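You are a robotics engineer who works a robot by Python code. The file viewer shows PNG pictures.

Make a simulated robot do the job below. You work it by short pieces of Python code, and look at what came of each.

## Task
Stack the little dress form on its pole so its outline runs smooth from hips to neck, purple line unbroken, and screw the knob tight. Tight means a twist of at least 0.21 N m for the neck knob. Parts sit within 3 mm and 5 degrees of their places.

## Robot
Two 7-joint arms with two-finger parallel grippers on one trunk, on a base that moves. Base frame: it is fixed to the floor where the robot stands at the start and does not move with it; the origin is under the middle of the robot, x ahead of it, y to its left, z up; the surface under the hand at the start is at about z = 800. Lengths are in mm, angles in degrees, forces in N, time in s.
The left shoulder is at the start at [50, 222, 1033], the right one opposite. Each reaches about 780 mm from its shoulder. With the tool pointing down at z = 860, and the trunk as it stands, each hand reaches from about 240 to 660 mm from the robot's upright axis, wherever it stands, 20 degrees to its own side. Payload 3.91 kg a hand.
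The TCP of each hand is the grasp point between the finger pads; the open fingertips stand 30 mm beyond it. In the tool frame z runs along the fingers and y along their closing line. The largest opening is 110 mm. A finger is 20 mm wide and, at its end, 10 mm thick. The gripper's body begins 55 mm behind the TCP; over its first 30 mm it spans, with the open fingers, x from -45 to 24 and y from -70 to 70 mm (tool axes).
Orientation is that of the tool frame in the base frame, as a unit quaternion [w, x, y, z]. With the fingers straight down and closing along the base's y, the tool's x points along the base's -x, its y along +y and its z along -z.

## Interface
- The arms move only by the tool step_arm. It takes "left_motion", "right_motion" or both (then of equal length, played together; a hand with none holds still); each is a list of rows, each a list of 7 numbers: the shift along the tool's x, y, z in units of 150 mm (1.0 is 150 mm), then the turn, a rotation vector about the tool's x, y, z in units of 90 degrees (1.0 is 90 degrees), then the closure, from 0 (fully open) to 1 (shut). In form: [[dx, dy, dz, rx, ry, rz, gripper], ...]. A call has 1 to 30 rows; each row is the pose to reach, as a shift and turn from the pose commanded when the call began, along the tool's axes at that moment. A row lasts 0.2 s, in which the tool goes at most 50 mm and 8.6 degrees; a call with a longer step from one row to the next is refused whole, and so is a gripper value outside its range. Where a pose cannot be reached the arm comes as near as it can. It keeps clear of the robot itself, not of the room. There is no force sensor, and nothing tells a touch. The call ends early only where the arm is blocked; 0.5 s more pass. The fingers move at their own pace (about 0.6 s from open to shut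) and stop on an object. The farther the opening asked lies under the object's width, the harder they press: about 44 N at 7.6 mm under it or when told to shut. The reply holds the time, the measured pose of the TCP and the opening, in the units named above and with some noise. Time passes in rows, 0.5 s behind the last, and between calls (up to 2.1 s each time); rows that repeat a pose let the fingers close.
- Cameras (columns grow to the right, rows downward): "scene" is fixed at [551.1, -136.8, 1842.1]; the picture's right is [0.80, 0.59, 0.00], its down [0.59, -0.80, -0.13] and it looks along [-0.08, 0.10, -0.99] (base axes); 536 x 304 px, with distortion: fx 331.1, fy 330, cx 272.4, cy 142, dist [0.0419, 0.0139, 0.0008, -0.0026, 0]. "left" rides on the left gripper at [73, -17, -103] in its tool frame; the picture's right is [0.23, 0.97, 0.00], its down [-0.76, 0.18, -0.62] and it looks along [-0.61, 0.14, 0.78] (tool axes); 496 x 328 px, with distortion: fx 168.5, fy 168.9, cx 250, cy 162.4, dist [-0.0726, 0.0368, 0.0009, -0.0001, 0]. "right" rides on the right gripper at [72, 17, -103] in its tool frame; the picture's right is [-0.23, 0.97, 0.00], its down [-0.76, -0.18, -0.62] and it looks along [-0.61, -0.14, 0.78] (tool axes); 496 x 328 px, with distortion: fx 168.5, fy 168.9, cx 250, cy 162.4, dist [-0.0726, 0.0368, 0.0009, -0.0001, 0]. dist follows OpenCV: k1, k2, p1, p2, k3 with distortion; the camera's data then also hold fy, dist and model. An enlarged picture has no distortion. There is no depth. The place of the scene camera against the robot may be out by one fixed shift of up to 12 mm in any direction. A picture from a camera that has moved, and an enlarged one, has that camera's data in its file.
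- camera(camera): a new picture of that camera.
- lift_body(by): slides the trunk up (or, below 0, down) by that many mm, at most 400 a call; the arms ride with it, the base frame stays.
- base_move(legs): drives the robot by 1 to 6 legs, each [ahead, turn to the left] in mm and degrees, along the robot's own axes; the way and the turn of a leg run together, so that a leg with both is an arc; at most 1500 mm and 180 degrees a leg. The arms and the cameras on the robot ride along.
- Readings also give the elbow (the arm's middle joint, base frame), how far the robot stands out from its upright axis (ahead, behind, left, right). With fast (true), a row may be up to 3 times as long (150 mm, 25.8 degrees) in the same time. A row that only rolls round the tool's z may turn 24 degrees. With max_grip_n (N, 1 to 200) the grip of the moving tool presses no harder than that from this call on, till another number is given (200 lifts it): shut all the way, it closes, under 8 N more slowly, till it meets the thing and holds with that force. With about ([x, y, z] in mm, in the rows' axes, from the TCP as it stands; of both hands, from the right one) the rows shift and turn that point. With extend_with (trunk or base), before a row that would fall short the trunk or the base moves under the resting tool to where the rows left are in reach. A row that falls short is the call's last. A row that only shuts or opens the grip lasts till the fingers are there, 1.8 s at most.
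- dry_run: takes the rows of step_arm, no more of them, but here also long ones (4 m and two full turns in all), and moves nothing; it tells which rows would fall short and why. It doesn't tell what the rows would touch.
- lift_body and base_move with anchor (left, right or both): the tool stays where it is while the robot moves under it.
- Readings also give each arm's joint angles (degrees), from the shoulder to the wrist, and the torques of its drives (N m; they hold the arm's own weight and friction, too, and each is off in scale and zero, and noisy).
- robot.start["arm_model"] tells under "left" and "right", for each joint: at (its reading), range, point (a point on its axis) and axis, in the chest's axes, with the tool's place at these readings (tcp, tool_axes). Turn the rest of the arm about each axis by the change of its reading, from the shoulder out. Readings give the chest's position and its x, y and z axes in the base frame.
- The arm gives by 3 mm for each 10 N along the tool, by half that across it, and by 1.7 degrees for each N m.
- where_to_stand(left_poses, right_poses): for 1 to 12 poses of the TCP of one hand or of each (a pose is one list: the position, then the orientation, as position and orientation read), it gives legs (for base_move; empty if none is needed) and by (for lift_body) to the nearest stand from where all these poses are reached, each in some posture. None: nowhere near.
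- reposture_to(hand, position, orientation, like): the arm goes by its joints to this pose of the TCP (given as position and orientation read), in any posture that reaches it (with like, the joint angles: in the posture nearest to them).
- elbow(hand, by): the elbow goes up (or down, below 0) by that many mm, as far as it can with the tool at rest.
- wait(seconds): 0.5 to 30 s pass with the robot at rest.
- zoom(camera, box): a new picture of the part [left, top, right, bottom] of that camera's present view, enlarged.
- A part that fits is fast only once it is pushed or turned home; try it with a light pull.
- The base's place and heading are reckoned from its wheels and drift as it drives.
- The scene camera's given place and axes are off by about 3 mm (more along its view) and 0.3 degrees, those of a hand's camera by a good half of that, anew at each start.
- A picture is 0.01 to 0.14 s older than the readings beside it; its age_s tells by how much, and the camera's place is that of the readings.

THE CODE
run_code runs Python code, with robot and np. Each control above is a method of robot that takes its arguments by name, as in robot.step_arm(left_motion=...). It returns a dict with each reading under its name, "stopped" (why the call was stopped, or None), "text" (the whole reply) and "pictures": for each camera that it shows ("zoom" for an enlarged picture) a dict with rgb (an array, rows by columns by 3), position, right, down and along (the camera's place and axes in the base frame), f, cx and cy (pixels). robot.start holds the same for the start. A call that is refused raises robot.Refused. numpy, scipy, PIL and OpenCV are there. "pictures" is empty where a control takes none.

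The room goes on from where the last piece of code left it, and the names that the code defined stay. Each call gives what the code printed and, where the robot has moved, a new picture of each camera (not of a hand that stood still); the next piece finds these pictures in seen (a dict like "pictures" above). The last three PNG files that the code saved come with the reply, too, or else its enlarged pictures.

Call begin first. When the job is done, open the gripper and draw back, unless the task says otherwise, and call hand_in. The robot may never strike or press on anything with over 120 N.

Request:
begin()

```text
The code runs in /workdir/runs/start0.
clock: 0.0
left_position: [439.7, 122.3, 1108.0]
left_orientation: [0.001, -0.001, 1.0, 0.0]
left_width: 110.0
left_joint angles: [118.8, 25.8, -81.3, 77.5, -67.2, 115.2, -121.0]
left_joint torques: [12.24, 0.46, 4.19, -1.28, -0.02, -0.09, 0.1]
left_elbow: [291.1, 332.3, 1168.7]
right_position: [411.8, -242.7, 1072.6]
right_orientation: [0.0, 0.0, 1.0, -0.001]
right_width: 110.2
right_joint angles: [117.7, 48.5, -83.5, 93.8, -68.1, 115.2, -128.6]
right_joint torques: [10.51, -2.01, 4.67, -1.08, -0.02, 0.07, 0.09]
right_elbow: [238.1, -432.8, 1133.0]
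trunk travel left (down, up): [-275.0, 207.0]
robot x, y, heading: [-0.6, 0.4, -0.2]
stands out: [486.0, 293.0, 401.0, 497.0]
chest position: [0.6, -0.1, 1033.2]
chest axes: [[1.0, 0.0, 0.0], [0.0, 1.0, 0.0], [0.0, 0.0, 1.0]]
at 0 s; pictures: scene, right, left
```

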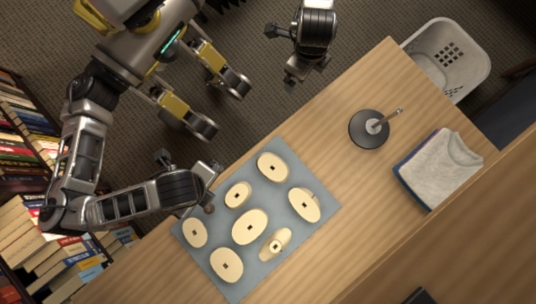

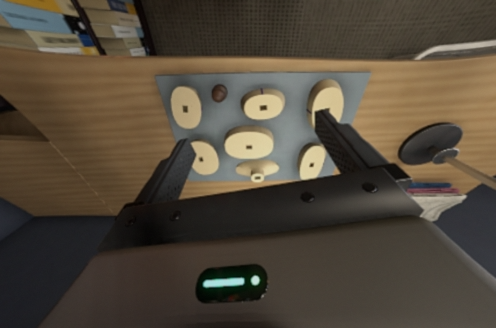

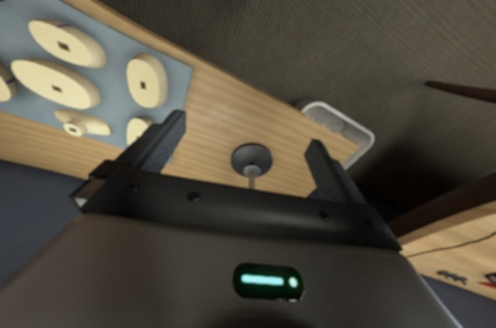

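```python
import json
from PIL import Image
print(robot.start.keys())
for k,v in robot.start['pictures'].items():
    print(k,{a:b for a,b in v.items() if a!='rgb'})
print(robot.start['arm_model'])
z1=robot.zoom(camera='scene',box=[160,130,350,304])
z2=robot.zoom(camera='scene',box=[330,80,430,170])
z3=robot.zoom(camera='right',box=[150,60,380,200])
for z in (z1,z2,z3): 
    p=z['pictures']['zoom']; print(p['rgb'].shape,{a:b for a,b in p.items() if a!='rgb'})
```

```text
dict_keys(['stopped', 'text', 'clock', 'left_position', 'left_orientation', 'left_width', 'left_joint angles', 'left_joint torques', 'left_elbow', 'right_position', 'right_orientation', 'right_width', 'right_joint angles', 'right_joint torques', 'right_elbow', 'trunk travel left (down, up)', 'robot x, y, heading', 'stands out', 'chest position', 'chest axes', 'pictures', 'arm_model'])
scene {'position': array([ 551.1, -136.8, 1842.1]), 'right': array([0.8043, 0.5943, 0.    ]), 'down': array([ 0.5894, -0.7976, -0.1281]), 'along': array([-0.0761,  0.103 , -0.9918]), 'f': 331.1, 'cx': 272.4, 'cy': 142.0, 'fy': 330.0, 'dist': array([ 0.0419,  0.0139,  0.0008, -0.0026,  0.    ]), 'model': 'radial', 'age_s': 0.068}
right {'position': array([ 338.9, -225.6, 1175.7]), 'right': array([ 2.264e-01,  9.741e-01, -6.000e-04]), 'down': array([ 0.7622, -0.1768,  0.6227]), 'along': array([ 0.6064, -0.1415, -0.7824]), 'f': 168.5, 'cx': 250.0, 'cy': 162.4, 'fy': 168.9, 'dist': array([-0.0726,  0.0368,  0.0009, -0.0001,  0.    ]), 'model': 'radial', 'age_s': 0.025}
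left {'position': array([ 367. ,  106.4, 1212.5]), 'right': array([-0.2292,  0.9734, -0.0013]), 'down': array([0.7611, 0.1801, 0.6231]), 'along': array([ 0.6067,  0.1419, -0.7821]), 'f': 168.5, 'cx': 250.0, 'cy': 162.4, 'fy': 168.9, 'dist': array([-0.0726,  0.0368,  0.0009, -0.0001,  0.    ]), 'model': 'radial', 'age_s': 0.048}
{'left': {'at': [118.82, 25.82, -81.31, 77.53, -67.21, 115.16, -121.02], 'range': [[-66.0, 170.0], [-23.0, 147.0], [-147.0, 147.0], [2.0, 144.0], [-164.0, 164.0], [-115.0, 115.0], [-172.0, 172.0]], 'point': [[50.0, 157.8, 0.0], [50.0, 222.2, 0.0], [120.4, 261.1, 38.7], [290.8, 334.0, 136.0], [348.0, 275.0, 182.2], [439.5, 123.2, 265.5], [439.5, 123.2, 210.5]], 'axis': [[0.0, -1.0, 0.0], [-0.4821, 0.0, 0.8761], [-0.7887, -0.4355, -0.434], [0.5342, -0.136, -0.8343], [-0.4674, 0.7749, -0.4256], [0.8563, 0.5164, -0.0002], [0.0, 0.0005, 1.0]], 'slides': [False, False, False, False, False, False, False], 'tcp': [439.5, 123.1, 75.5], 'tool_axes': [[-1.0, -0.0013, 0.0], [-0.0013, 1.0, -0.0005], [0.0, -0.0005, -1.0]]}, 'right': {'at': [117.72, 48.49, -83.45, 93.82, -68.12, 115.16, -128.64], 'range': [[-66.0, 170.0], [-23.0, 147.0], [-147.0, 147.0], [2.0, 144.0], [-164.0, 164.0], [-115.0, 115.0], [-172.0, 172.0]], 'point': [[50.0, -157.8, 0.0], [50.0, -222.2, 0.0], [102.4, -289.1, 27.5], [236.7, -431.9, 100.7], [301.3, -380.8, 146.6], [412.0, -242.4, 229.9], [412.0, -242.4, 174.9]], 'axis': [[0.0, -1.0, 0.0], [0.4651, 0.0, -0.8852], [0.5867, -0.7488, 0.3083], [-0.5377, -0.0756, 0.8398], [0.565, 0.707, 0.4254], [-0.7811, 0.6244, -0.0001], [0.0002, 0.0, -1.0]], 'slides': [False, False, False, False, False, False, False], 'tcp': [412.0, -242.4, 39.9], 'tool_axes': [[-1.0, -0.0001, -0.0002], [-0.0001, 1.0, 0.0], [0.0002, 0.0, -1.0]]}}
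(306, 536, 3) {'position': array([ 551.1, -136.8, 1842.1]), 'right': array([0.8043, 0.5943, 0.    ]), 'down': array([ 0.5894, -0.7976, -0.1281]), 'along': array([-0.0761,  0.103 , -0.9918]), 'f': 587.7, 'cx': 298.0, 'cy': 21.2, 'age_s': 0.068}
(306, 536, 3) {'position': array([ 551.1, -136.8, 1842.1]), 'right': array([0.8043, 0.5943, 0.    ]), 'down': array([ 0.5894, -0.7976, -0.1281]), 'along': array([-0.0761,  0.103 , -0.9918]), 'f': 1124.5, 'cx': -95.8, 'cy': 210.9, 'age_s': 0.068}
(324, 496, 3) {'position': array([ 338.9, -225.6, 1175.7]), 'right': array([ 2.264e-01,  9.741e-01, -6.000e-04]), 'down': array([ 0.7622, -0.1768,  0.6227]), 'along': array([ 0.6064, -0.1415, -0.7824]), 'f': 350.1, 'cx': 215.2, 'cy': 232.3, 'age_s': 0.025}
at 0 s; pictures: 002_zoom.png, 003_zoom.png, 004_zoom.png
```

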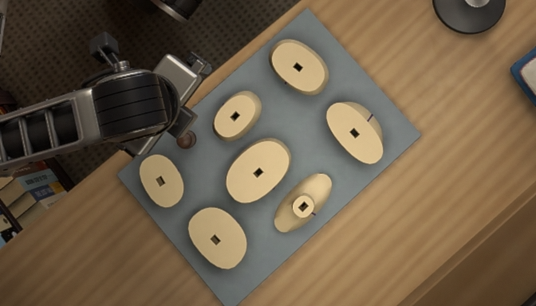

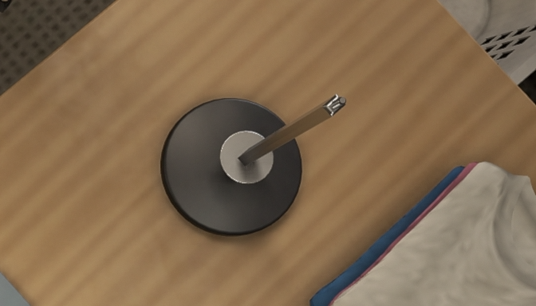

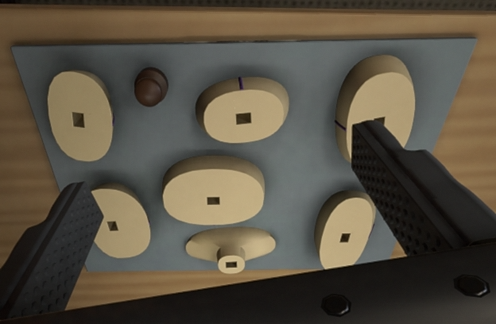

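```python
import cv2
from scipy.spatial.transform import Rotation as Rot
def unproj_dir(p,u,v):
    if 'dist' in p:
        K=np.array([[p['f'],0,p['cx']],[0,p.get('fy',p['f']),p['cy']],[0,0,1]])
        xy=cv2.undistortPoints(np.array([[[u,v]]],float),K,np.array(p['dist'],float))[0,0]
    else:
        xy=np.array([(u-p['cx'])/p['f'],(v-p['cy'])/p['f']])
    return xy[0]*np.array(p['right'])+xy[1]*np.array(p['down'])+np.array(p['along'])
def at_z(p,u,v,z):
    d=unproj_dir(p,u,v); o=np.array(p['position']); return o+d*(z-o[2])/d[2]
def proj(p,P):
    P=np.atleast_2d(np.array(P,float))-np.array(p['position'])
    c=np.stack([P@p['right'],P@p['down'],P@p['along']],1)
    if 'dist' in p:
        K=np.array([[p['f'],0,p['cx']],[0,p.get('fy',p['f']),p['cy']],[0,0,1]])
        return cv2.projectPoints(c,np.zeros(3),np.zeros(3),K,np.array(p['dist'],float))[0][:,0,:]
    return np.stack([c[:,0]/c[:,2]*p['f']+p['cx'],c[:,1]/c[:,2]*p['f']+p['cy']],1)
def tri(obs):
    A=np.zeros((3,3));b=np.zeros(3)
    for p,u,v in obs:
        d=unproj_dir(p,u,v);d/=np.linalg.norm(d);M=np.eye(3)-np.outer(d,d);A+=M;b+=M@p['position']
    X=np.linalg.solve(A,b)
    return X,[np.round(proj(p,X)[0]-[u,v],1) for p,u,v in obs]
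def zoom(cam,box):
    return robot.zoom(camera=cam,box=[float(b) for b in box])['pictures']['zoom']
def zc(cam,u,v,w,h=None):
    if h is None: h=w*304/536 if cam=='scene' else w*328/496
    return zoom(cam,[u-w/2,v-h/2,u+w/2,v+h/2])
def save(img,name,s=1):
    im=Image.fromarray(np.ascontiguousarray(img).astype(np.uint8))
    if s!=1: im=im.resize((int(im.width*s),int(im.height*s)),Image.BICUBIC)
    im.save(name)
S0=robot.start['pictures']['scene']
cs={'A':(195,233),'B':(237,195),'C':(272,167),'D':(226,265),'E':(250,227),'F':(304,204),'G':(275,245),'K':(209,208)}
Z0={}
for k,(u,v) in cs.items():
    print(k,at_z(S0,u,v,830).round(1))
    Z0[k]=zc('scene',u,v,88)
ks=list(cs)
save(np.vstack([np.hstack([Z0[ks[0]]['rgb'],Z0[ks[1]]['rgb']]),np.hstack([Z0[ks[2]]['rgb'],Z0[ks[3]]['rgb']])]),'a.png')
save(np.vstack([np.hstack([Z0[ks[4]]['rgb'],Z0[ks[5]]['rgb']]),np.hstack([Z0[ks[6]]['rgb'],Z0[ks[7]]['rgb']])]),'b.png')
ZP=zc('scene',382,122,88); save(ZP['rgb'],'c.png',2)
print(at_z(S0,369,129,810))
```

```text
A [ 451.4 -386.2  830. ]
B [ 483.7 -224.9  830. ]
C [518.3 -94.5 830. ]
D [ 580.6 -403.8  830. ]
E [ 571.9 -276.6  830. ]
F [ 661.8 -126.7  830. ]
G [ 662.4 -274.1  830. ]
K [ 439.7 -304.8  830. ]
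[692.33101742 184.89317324 810.        ]
at 0 s; pictures: a.png, b.png, c.png
```

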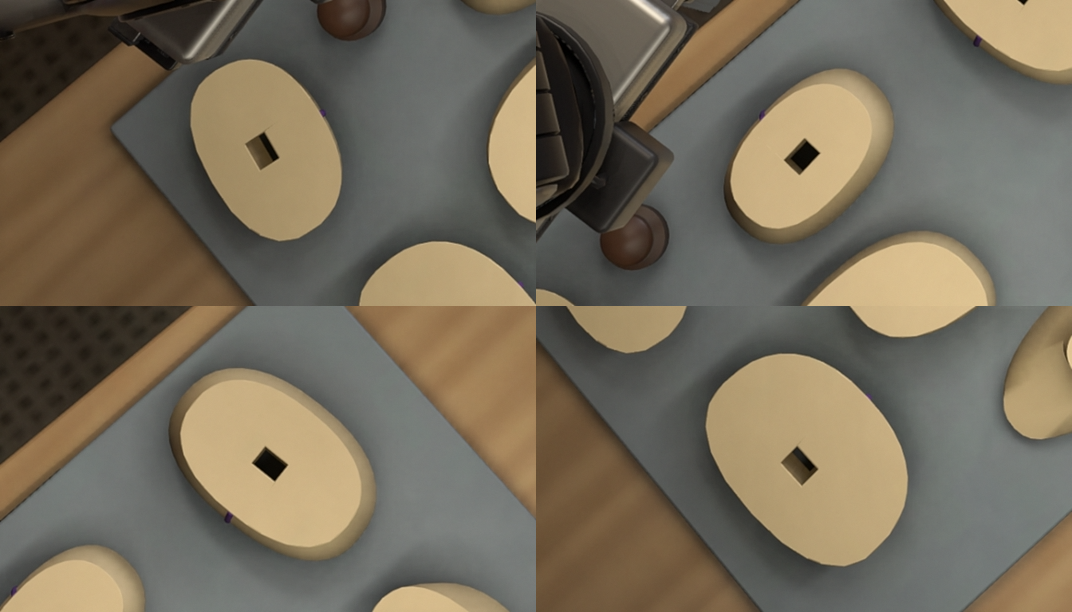

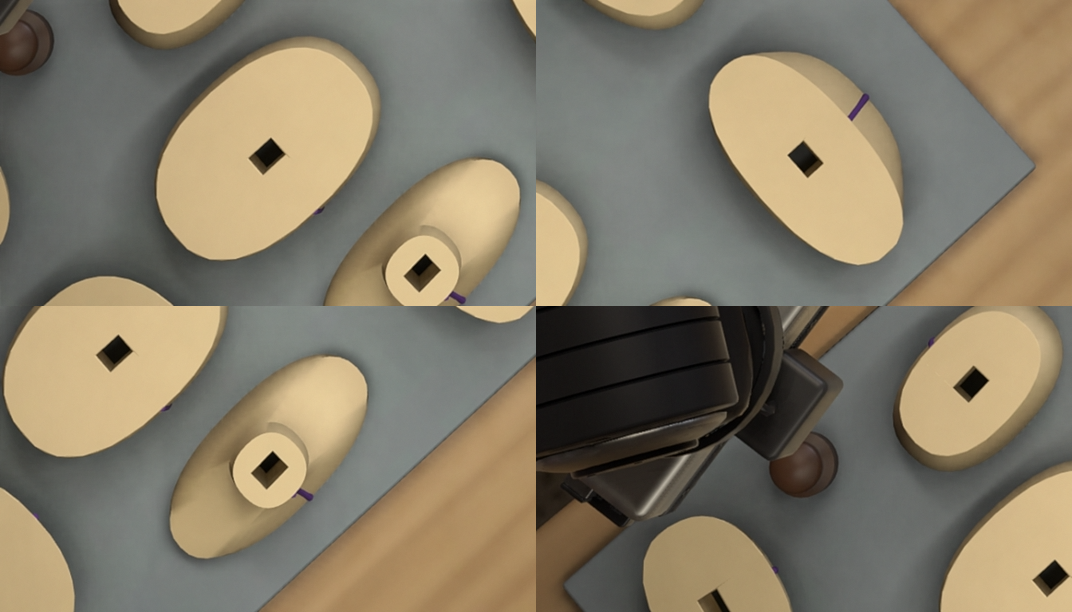

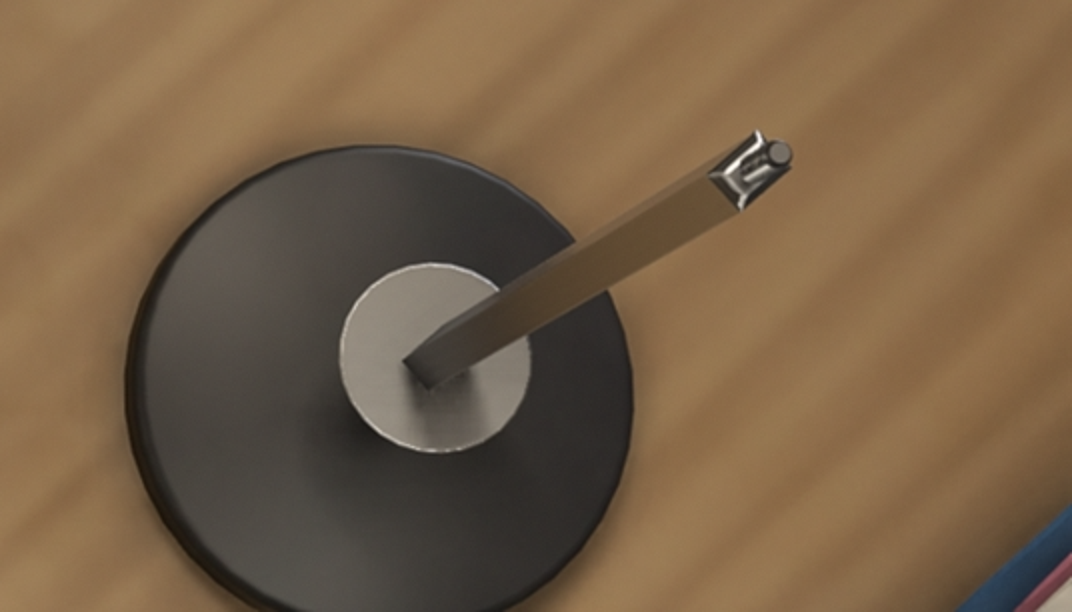

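```python
for n,(u,v,z) in {'edge1':(78,300,800),'edge2':(389,37,800),'edge3':(245,158,800),'wheel1':(215,132,100),'wheel2':(247,92,100),'back1':(330,288,800),'back2':(497,148,800),'shirt1':(394,168,820),'shirt2':(446,127,830),'shirt3':(430,211,820)}.items():
    print(n,at_z(S0,u,v,z).round(0))
z=zoom('scene',[60,0,340,160]); save(z['rgb'],'a.png',2)
z=zoom('left',[200,125,310,198]); save(z['rgb'],'b.png',2)
z=zoom('right',[380,110,496,210]); save(z['rgb'],'c.png',2)
```

```text
edge1 [ 294. -737.  800.]
edge2 [572. 480. 800.]
edge3 [ 432. -121.  800.]
wheel1 [140. -94. 100.]
wheel2 [145. 182. 100.]
back1 [ 870. -280.  800.]
back2 [1045.  372.  800.]
shirt1 [821. 126. 820.]
shirt2 [875. 323. 830.]
shirt3 [978.  83. 820.]
at 0 s; pictures: a.png, b.png, c.png
```

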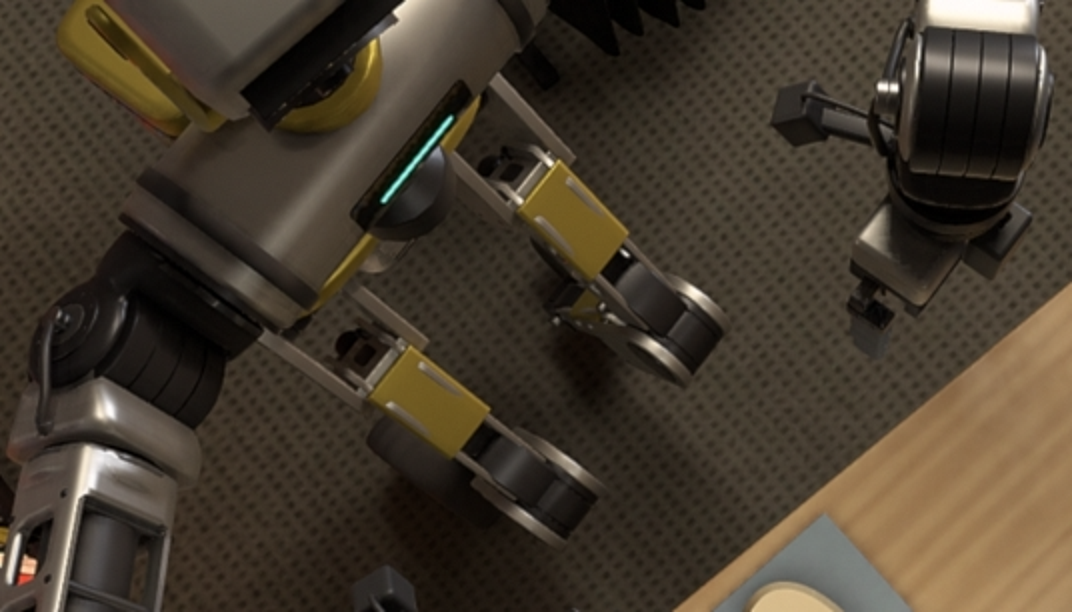

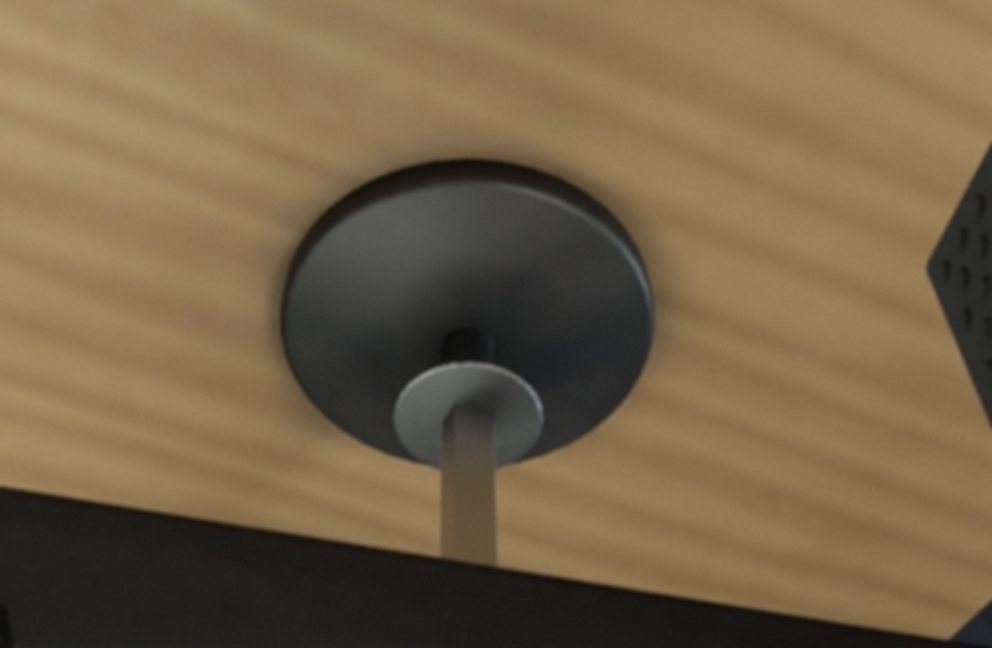

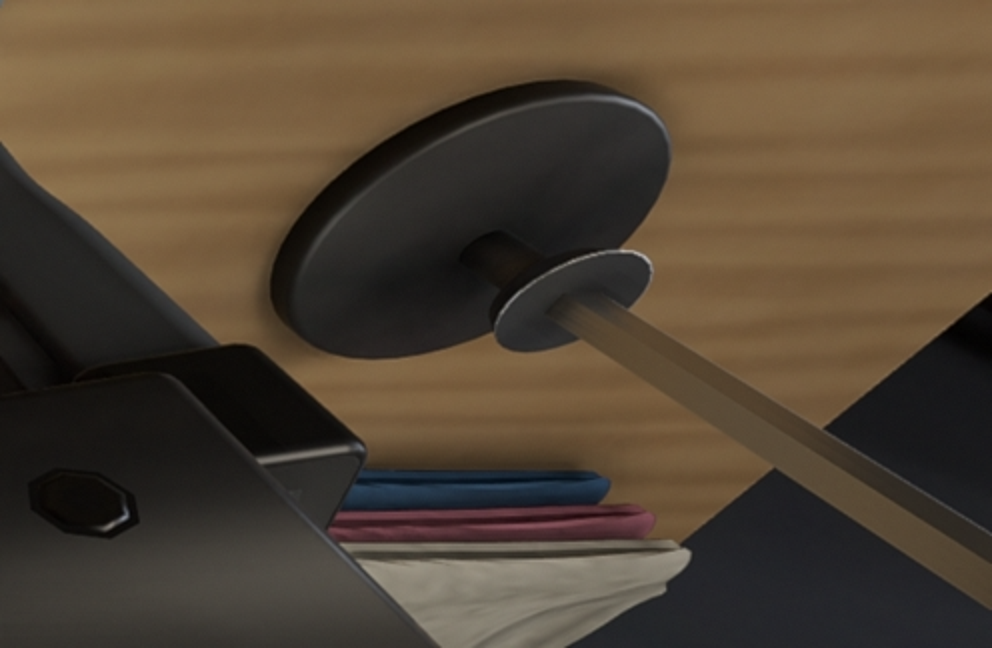

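```python
def q2R(q): return Rot.from_quat([q[1],q[2],q[3],q[0]]).as_matrix()
def R2q(R):
    q=Rot.from_matrix(R).as_quat(); return [float(q[3]),float(q[0]),float(q[1]),float(q[2])]
def ori(psi,th,roll=0):
    p,t=np.radians([psi,th])
    z=np.array([np.sin(t)*np.cos(p),np.sin(t)*np.sin(p),-np.cos(t)])
    x=np.array([np.cos(t)*np.cos(p),np.cos(t)*np.sin(p),np.sin(t)])
    return np.stack([x,np.cross(z,x),z],1)@Rot.from_euler('z',roll,degrees=True).as_matrix()
last=robot.start
cmd={};grip={'left':0.,'right':0.}
def meas(h,r=None):
    r=r or last
    return np.array(r[h+'_position'],float),q2R(r[h+'_orientation'])
def sync(h=None):
    for k in ([h] if h else ['left','right']): cmd[k]=meas(k)
sync()
def upd(r):
    global last
    last=r
    if r.get('stopped'): print('STOPPED',r['stopped'])
    return r
def st(h):
    P,R=meas(h);Pc,Rc=cmd[h]
    print(h,'P',P.round(1),'err',(P-Pc).round(1),'rot err',np.degrees(Rot.from_matrix(R@Rc.T).as_rotvec()).round(2),'w',last[h+'_width'],'q',last[h+'_joint angles'])
def row(h,P,R,g):
    P0,R0=cmd[h]
    return [float(a) for a in list(R0.T@(np.array(P)-P0)/150)+list(np.degrees(Rot.from_matrix(R0.T@R).as_rotvec())/90)+[g]]
def interp(P0,R0,P,R,v=30,w=7,n=None):
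    rv=Rot.from_matrix(R0.T@R).as_rotvec()
    n=n or max(1,int(np.ceil(max(np.linalg.norm(P-P0)/v,np.degrees(np.linalg.norm(rv))/w))))
    return [(P0+(P-P0)*i/n,R0@Rot.from_rotvec(rv*i/n).as_matrix()) for i in range(1,n+1)]
def play(h,poses,g=None,**kw):
    if g is not None: grip[h]=g
    for i in range(0,len(poses),30):
        ch=poses[i:i+30]
        r=upd(robot.step_arm(**{h+'_motion':[row(h,P,R,grip[h]) for P,R in ch]},**kw))
        P,R=meas(h)
        if r.get('stopped') or np.linalg.norm(P-ch[-1][0])>12:
            print('SHORT',r['text'][:600]); sync(h); raise RuntimeError('short')
        cmd[h]=(np.array(ch[-1][0],float),ch[-1][1])
    return r
def mv(h,P=None,R=None,g=None,v=30,w=7,hold=0,**kw):
    P0,R0=cmd[h]
    P=P0 if P is None else np.array(P,float); R=R0 if R is None else R
    ps=interp(P0,R0,P,R,v,w); ps+= [ps[-1]]*hold
    return play(h,ps,g,**kw)
def dry(h,ps):
    r=robot.dry_run(**{h+'_motion':[row(h,P,R,grip[h]) for P,R in ps]}); print(r['text']); return r
def repost(h,P,R,like=None):
    kw={} if like is None else {'like':like}
    r=upd(robot.reposture_to(hand=h,position=[float(a) for a in P],orientation=R2q(R),**kw))
    sync(h); st(h); return r
def cam(c): return robot.camera(camera=c)['pictures'][c]
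r=upd(robot.lift_body(by=150)); print(r['text']); sync()
```

```text
clock: 2.5
left_position: [440.3, 123.5, 1258.6]
left_orientation: [0.001, -0.001, 1.0, 0.0]
left_width: 110.0
left_joint angles: [118.9, 25.9, -81.5, 77.6, -67.1, 115.0, -121.1]
left_joint torques: [12.64, 0.0, 4.39, -1.66, 0.05, 0.01, 0.06]
left_elbow: [290.8, 333.8, 1318.2]
right_position: [413.9, -241.2, 1222.0]
right_orientation: [0.0, 0.0, 1.0, -0.001]
right_width: 110.2
right_joint angles: [117.8, 48.5, -83.6, 93.9, -68.1, 115.1, -128.6]
right_joint torques: [10.84, -2.35, 4.95, -1.54, 0.06, 0.16, 0.05]
right_elbow: [235.9, -432.3, 1281.5]
trunk travel left (down, up): [-425.0, 57.0]
robot x, y, heading: [-0.6, 0.4, -0.2]
stands out: [487.0, 293.0, 401.0, 497.0]
chest position: [0.4, 0.6, 1183.4]
chest axes: [[1.0, 0.0, -0.0002], [0.0, 1.0, 0.0], [0.0002, 0.0, 1.0]]
at 2 s; pictures: scene, right, left
```

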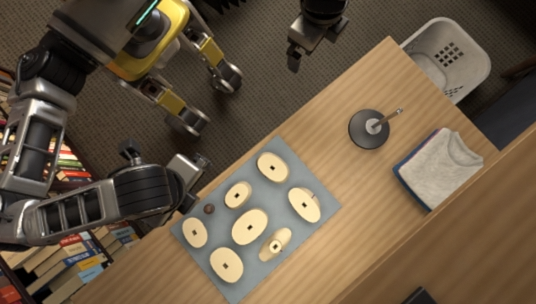

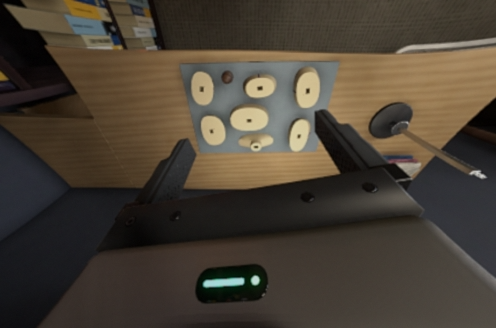

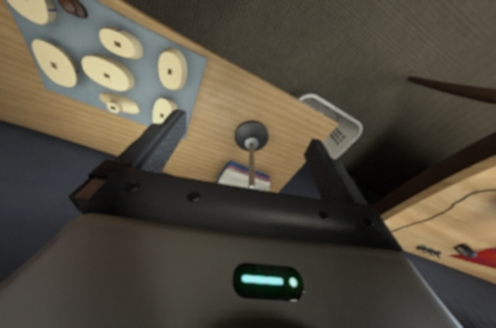

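```python
ZR1=zc('right',255,107,165); save(ZR1['rgb'],'a.png',2)
ZR2=zoom('right',[413,145,496,200]); save(ZR2['rgb'],'b.png',2)
ZR3=zc('right',395,125,83); save(ZR3['rgb'],'c.png',2)
```

```text
at 2 s; pictures: a.png, b.png, c.png
```

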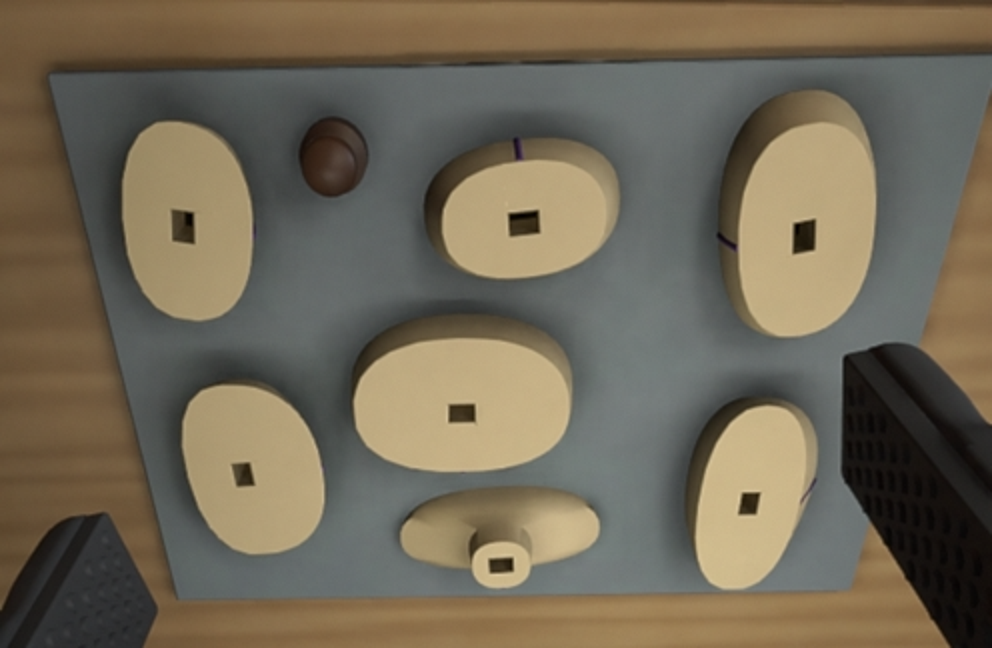

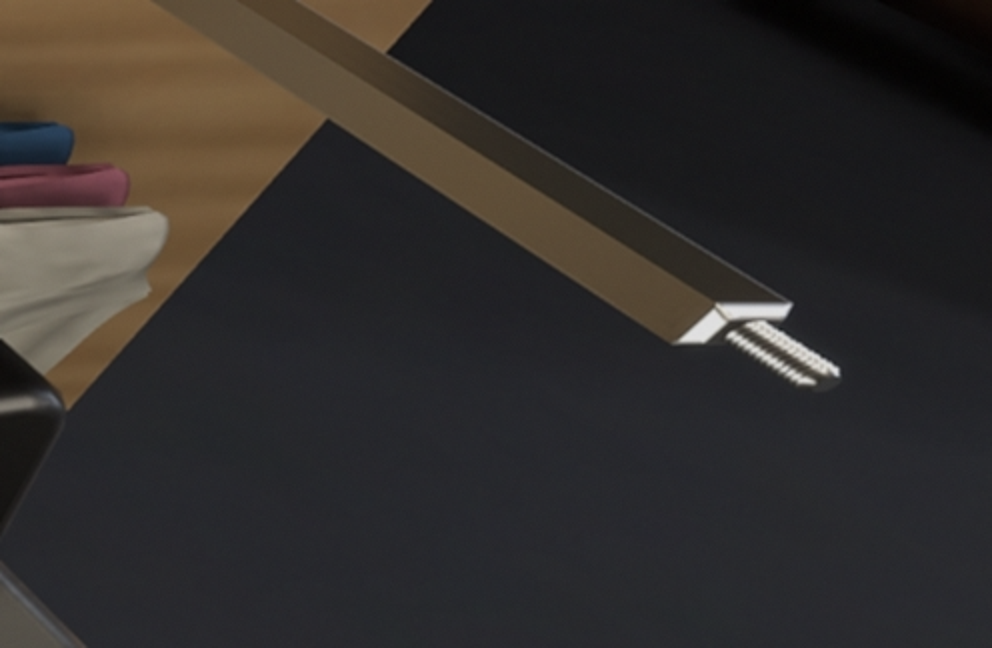

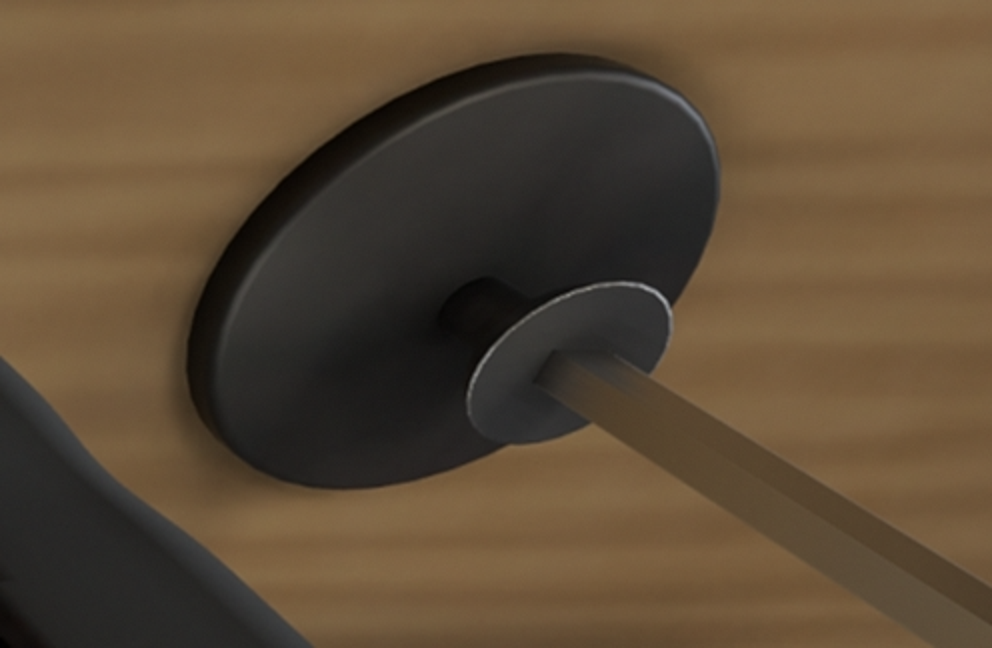

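```python
print('tip',tri([(ZP,779/2,153/2),(ZR2,823/2,380/2)]))
print('collar',tri([(ZP,436/2,357/2),(ZR3,571/2,362/2)]))
hs={'A':((262,150),(183,226)),'B':((802-536,156),(524,222)),'C':((270,464-306),(804,236)),'D':((799-536,465-306),(243,474)),'E':((267,156),(461,413)),'F':((805-536,159),(749,503)),'G':((270,469-306),(501,565))}
for k,(a,b) in hs.items():
    print(k,tri([(Z0[k],*a),(ZR1,b[0]/2,b[1]/2)]))
print([at_z(ZR1,u/2,v/2,802).round(0) for u,v in [(49,73),(177,599),(852,590)]])
print([at_z(S0,u,v,802).round(0) for u,v in [(170,230),(277,137),(341,207)]])
```

```text
tip (array([ 689.40707832,  191.81496852, 1070.77270722]), [array([ -1.7, -10.9]), array([-16.7,   6.1])])
collar (array([691.39846959, 194.94696198, 838.89596762]), [array([-1.1, -9.2]), array([-9.5,  5.8])])
A (array([ 443.18952833, -399.83312912,  788.53193281]), [array([-5.5,  4.2]), array([ 3.2, -0.1])])
B (array([ 481.11118999, -228.94994037,  789.63753139]), [array([ 0.8, -1.7]), array([-0.8,  0.4])])
C (array([518.17226688, -91.85264707, 803.38359772]), [array([ 0.6, -6.4]), array([-2.9,  2.3])])
D (array([ 580.40601737, -417.31211637,  802.56539993]), [array([-4.9,  4.4]), array([ 2.6, -0.3])])
E (array([ 572.89076668, -282.83655638,  799.34111202]), [array([-0.8,  1.4]), array([ 0.6, -0.2])])
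F (array([ 665.5432678 , -126.83796885,  809.41770196]), [array([ 0.9, -3.1]), array([-1.3,  0.7])])
G (array([ 666.79177108, -279.05877066,  821.6507323 ]), [array([-1.1,  1.8]), array([ 0.8, -0.3])])
[array([ 362., -433.,  802.]), array([ 657., -497.,  802.]), array([751., -61., 802.])]
[array([ 382., -430.,  802.]), array([473.,  -7., 802.]), array([762., -66., 802.])]
at 2 s; pictures: none, as the robot has not moved
```

```python
P,R=cmd['left']
ps=[(np.array([440,123,1258-i*5.]),ori(180+i*15,0)) for i in range(1,13)]
dry('left',ps)
play('left',ps); st('left')
p=cam('left'); save(p['rgb'],'a.png',2)
```

```text
every row is in reach
Traceback (most recent call last):
  File "code7", line 5, in <module>
    play('left',ps); st('left')
    ~~~~^^^^^^^^^^^
  File "code4", line 39, in play
    r=upd(robot.step_arm(**{h+'_motion':[row(h,P,R,grip[h]) for P,R in ch]},**kw))
          ~~~~~~~~~~~~~~^^^^^^^^^^^^^^^^^^^^^^^^^^^^^^^^^^^^^^^^^^^^^^^^^^^^^^^^^
Refused: row 1 steps farther than a row can; nothing moved
at 2 s; pictures: scene
```

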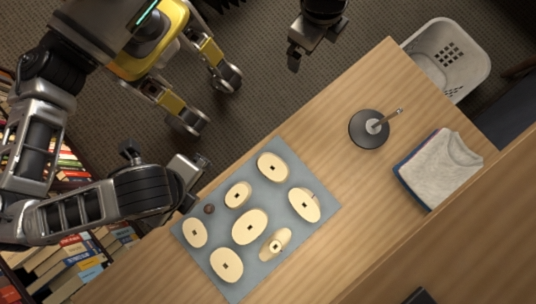

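```python
ps=[(np.array([440,123,1258-i*60/24]),ori(180+i*7.5,0)) for i in range(1,25)]
play('left',ps); st('left')
p=cam('left'); save(p['rgb'],'a.png',2); PL1=p
```

```text
left P [ 439.9  122.5 1197.1] err [-0.1 -0.5 -0.9] rot err [-0.11 -0.11  0.  ] w 110.0 q [140.5, 24.1, -123.5, 87.6, -44.8, 86.4, 48.1]
at 8 s; pictures: scene, left, a.png
```

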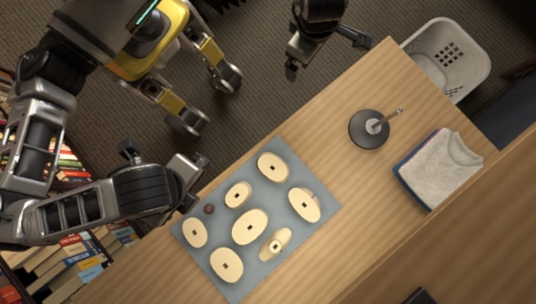

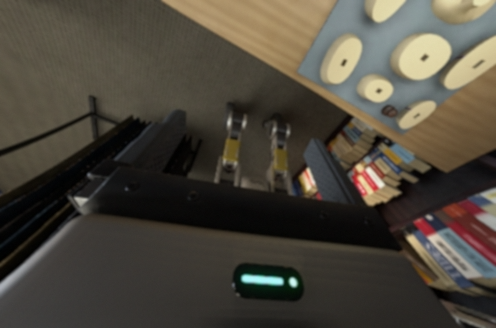

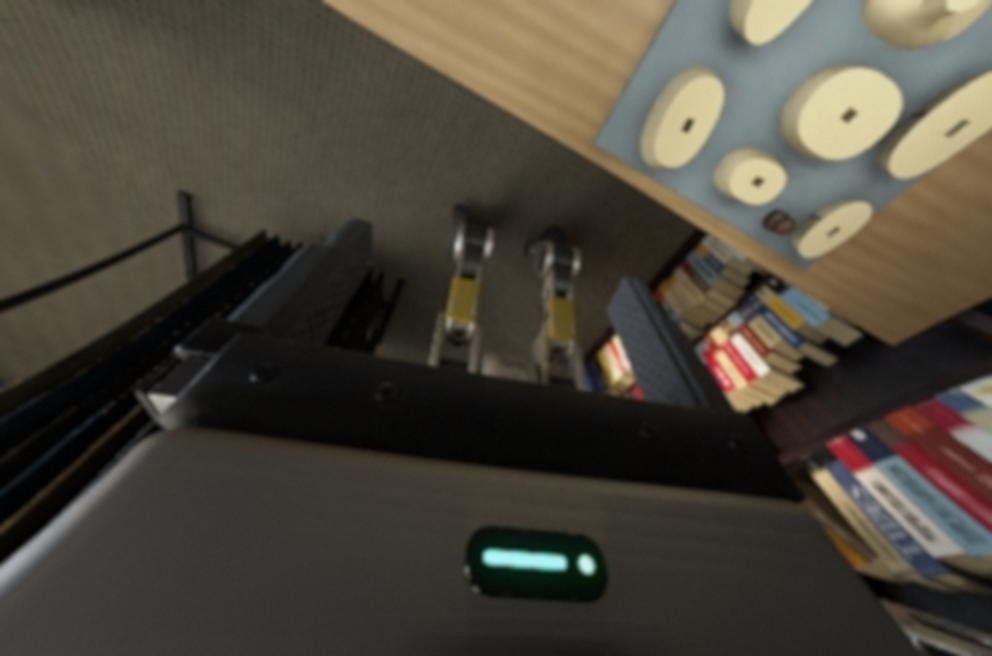

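```python
print(tri([(seen['scene'],203,128),(PL1,563/2,248/2)]), tri([(seen['scene'],235,88),(PL1,475/2,228/2)]))
r=upd(robot.base_move(legs=[[120,0]])); print(r['text']); sync()
```

```text
(array([ 173.21897997, -116.32588554,  482.97141939]), [array([-0.9, -1.6]), array([ 0.9, -1.2])]) (array([157.03201125, 113.8653885 , 429.51195806]), [array([-0.9, -3. ]), array([ 1.9, -1.8])])
clock: 8.7
left_position: [567.2, 122.6, 1197.5]
left_orientation: [0.002, 1.0, -0.001, -0.002]
left_width: 110.0
left_joint angles: [140.4, 24.0, -123.4, 87.4, -44.8, 86.7, 47.9]
left_joint torques: [11.44, -0.09, 3.81, -3.37, 0.08, 0.04, 0.06]
left_elbow: [358.5, 326.3, 1387.9]
right_position: [539.4, -242.6, 1221.9]
right_orientation: [-0.002, 0.0, 1.0, 0.0]
right_width: 110.2
right_joint angles: [117.9, 48.4, -83.6, 93.6, -68.0, 115.2, -128.7]
right_joint torques: [10.8, -2.03, 4.95, -1.03, 0.08, 0.2, 0.09]
right_elbow: [362.4, -431.7, 1282.7]
trunk travel left (down, up): [-424.0, 58.0]
robot x, y, heading: [123.0, 0.5, -0.1]
stands out: [543.0, 293.0, 401.0, 497.0]
chest position: [127.6, -0.0, 1181.3]
chest axes: [[1.0, -0.0002, -0.0031], [0.0002, 1.0, 0.0], [0.0031, 0.0, 1.0]]
at 9 s; pictures: scene, right, left
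```

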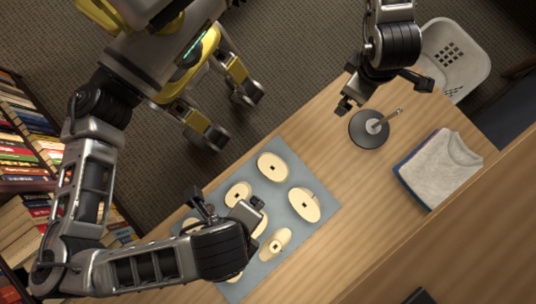

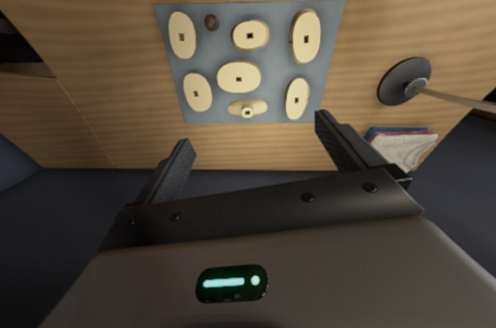

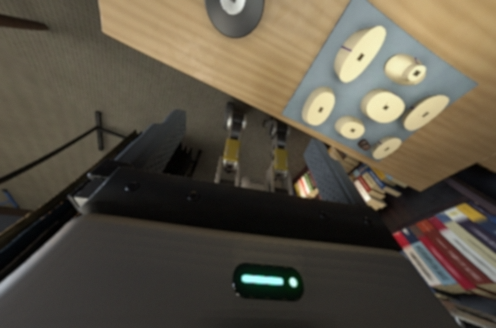

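```python
def look(c,P,size,p=None):
    p=p or cam(c)
    u,v=proj(p,P)[0]; d=(np.array(P)-p['position'])@p['along']
    H,W=p['rgb'].shape[:2]
    w=max(size*p['f']/d,W/8); h=w*H/W
    if not(0<u<W and 0<v<H and d>0): return None
    u=np.clip(u,w/2,W-w/2); v=np.clip(v,h/2,H-h/2)
    return zoom(c,[u-w/2,v-h/2,u+w/2,v+h/2])
def grid(ims,nc,name,s=1):
    ims=[i['rgb'] if isinstance(i,dict) else i for i in ims]
    H=max(i.shape[0] for i in ims);W=max(i.shape[1] for i in ims)
    nr=(len(ims)+nc-1)//nc; G=np.zeros((nr*H,nc*W,3),np.uint8)
    for k,i in enumerate(ims): G[k//nc*H:k//nc*H+i.shape[0],k%nc*W:k%nc*W+i.shape[1]]=i
    save(G,name,s)
C0={k:at_z(ZR1,b[0]/2,b[1]/2,830 if k!='G' else 850) for k,(a,b) in hs.items()}
C0['K']=at_z(ZR1,333/2,160/2,820)
print({k:v.round(0) for k,v in C0.items()})
V={k:[] for k in C0}
def survey():
    p=cam('right')
    for k in C0:
        z=look('right',C0[k],220 if k!='K' else 100,p)
        V[k].append(z)
    return p
mv('right',[440,-240,1060],ori(180,0)); st('right'); p1=survey()
mv('right',[540,-330,1040],ori(180,15)); st('right'); p2=survey()
mv('right',[560,-130,1040],ori(180,15)); st('right'); p3=survey()
grid([p1,p2,p3],2,'a.png')
grid([V[k][1] for k in C0 if V[k][1]],3,'b.png')
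grid([V[k][2] for k in C0 if V[k][2]],3,'c.png')
```

```text
{'A': array([ 435., -390.,  830.]), 'B': array([ 470., -228.,  830.]), 'C': array([507., -96., 830.]), 'D': array([ 567., -410.,  830.]), 'E': array([ 559., -280.,  830.]), 'F': array([ 652., -129.,  830.]), 'G': array([ 649., -277.,  850.]), 'K': array([ 425., -311.,  820.])}
right P [ 437.1 -240.1 1060.6] err [-2.9 -0.1  0.6] rot err [-0.   -0.11  0.11] w 110.2 q [112.7, 67.8, -98.5, 132.7, -75.3, 93.5, -115.3]
right P [ 536.5 -329.2 1041. ] err [-3.5  0.8  1. ] rot err [-0.11 -0.3   0.01] w 110.2 q [103.9, 60.4, -101.6, 94.6, -74.9, 102.4, -145.5]
right P [ 557.1 -130.3 1040.8] err [-2.9 -0.3  0.8] rot err [-0.13 -0.07 -0.1 ] w 110.2 q [99.7, 31.7, -97.0, 89.6, -69.1, 96.3, -122.1]
at 14 s; pictures: scene, right, left, a.png, b.png, c.png
```

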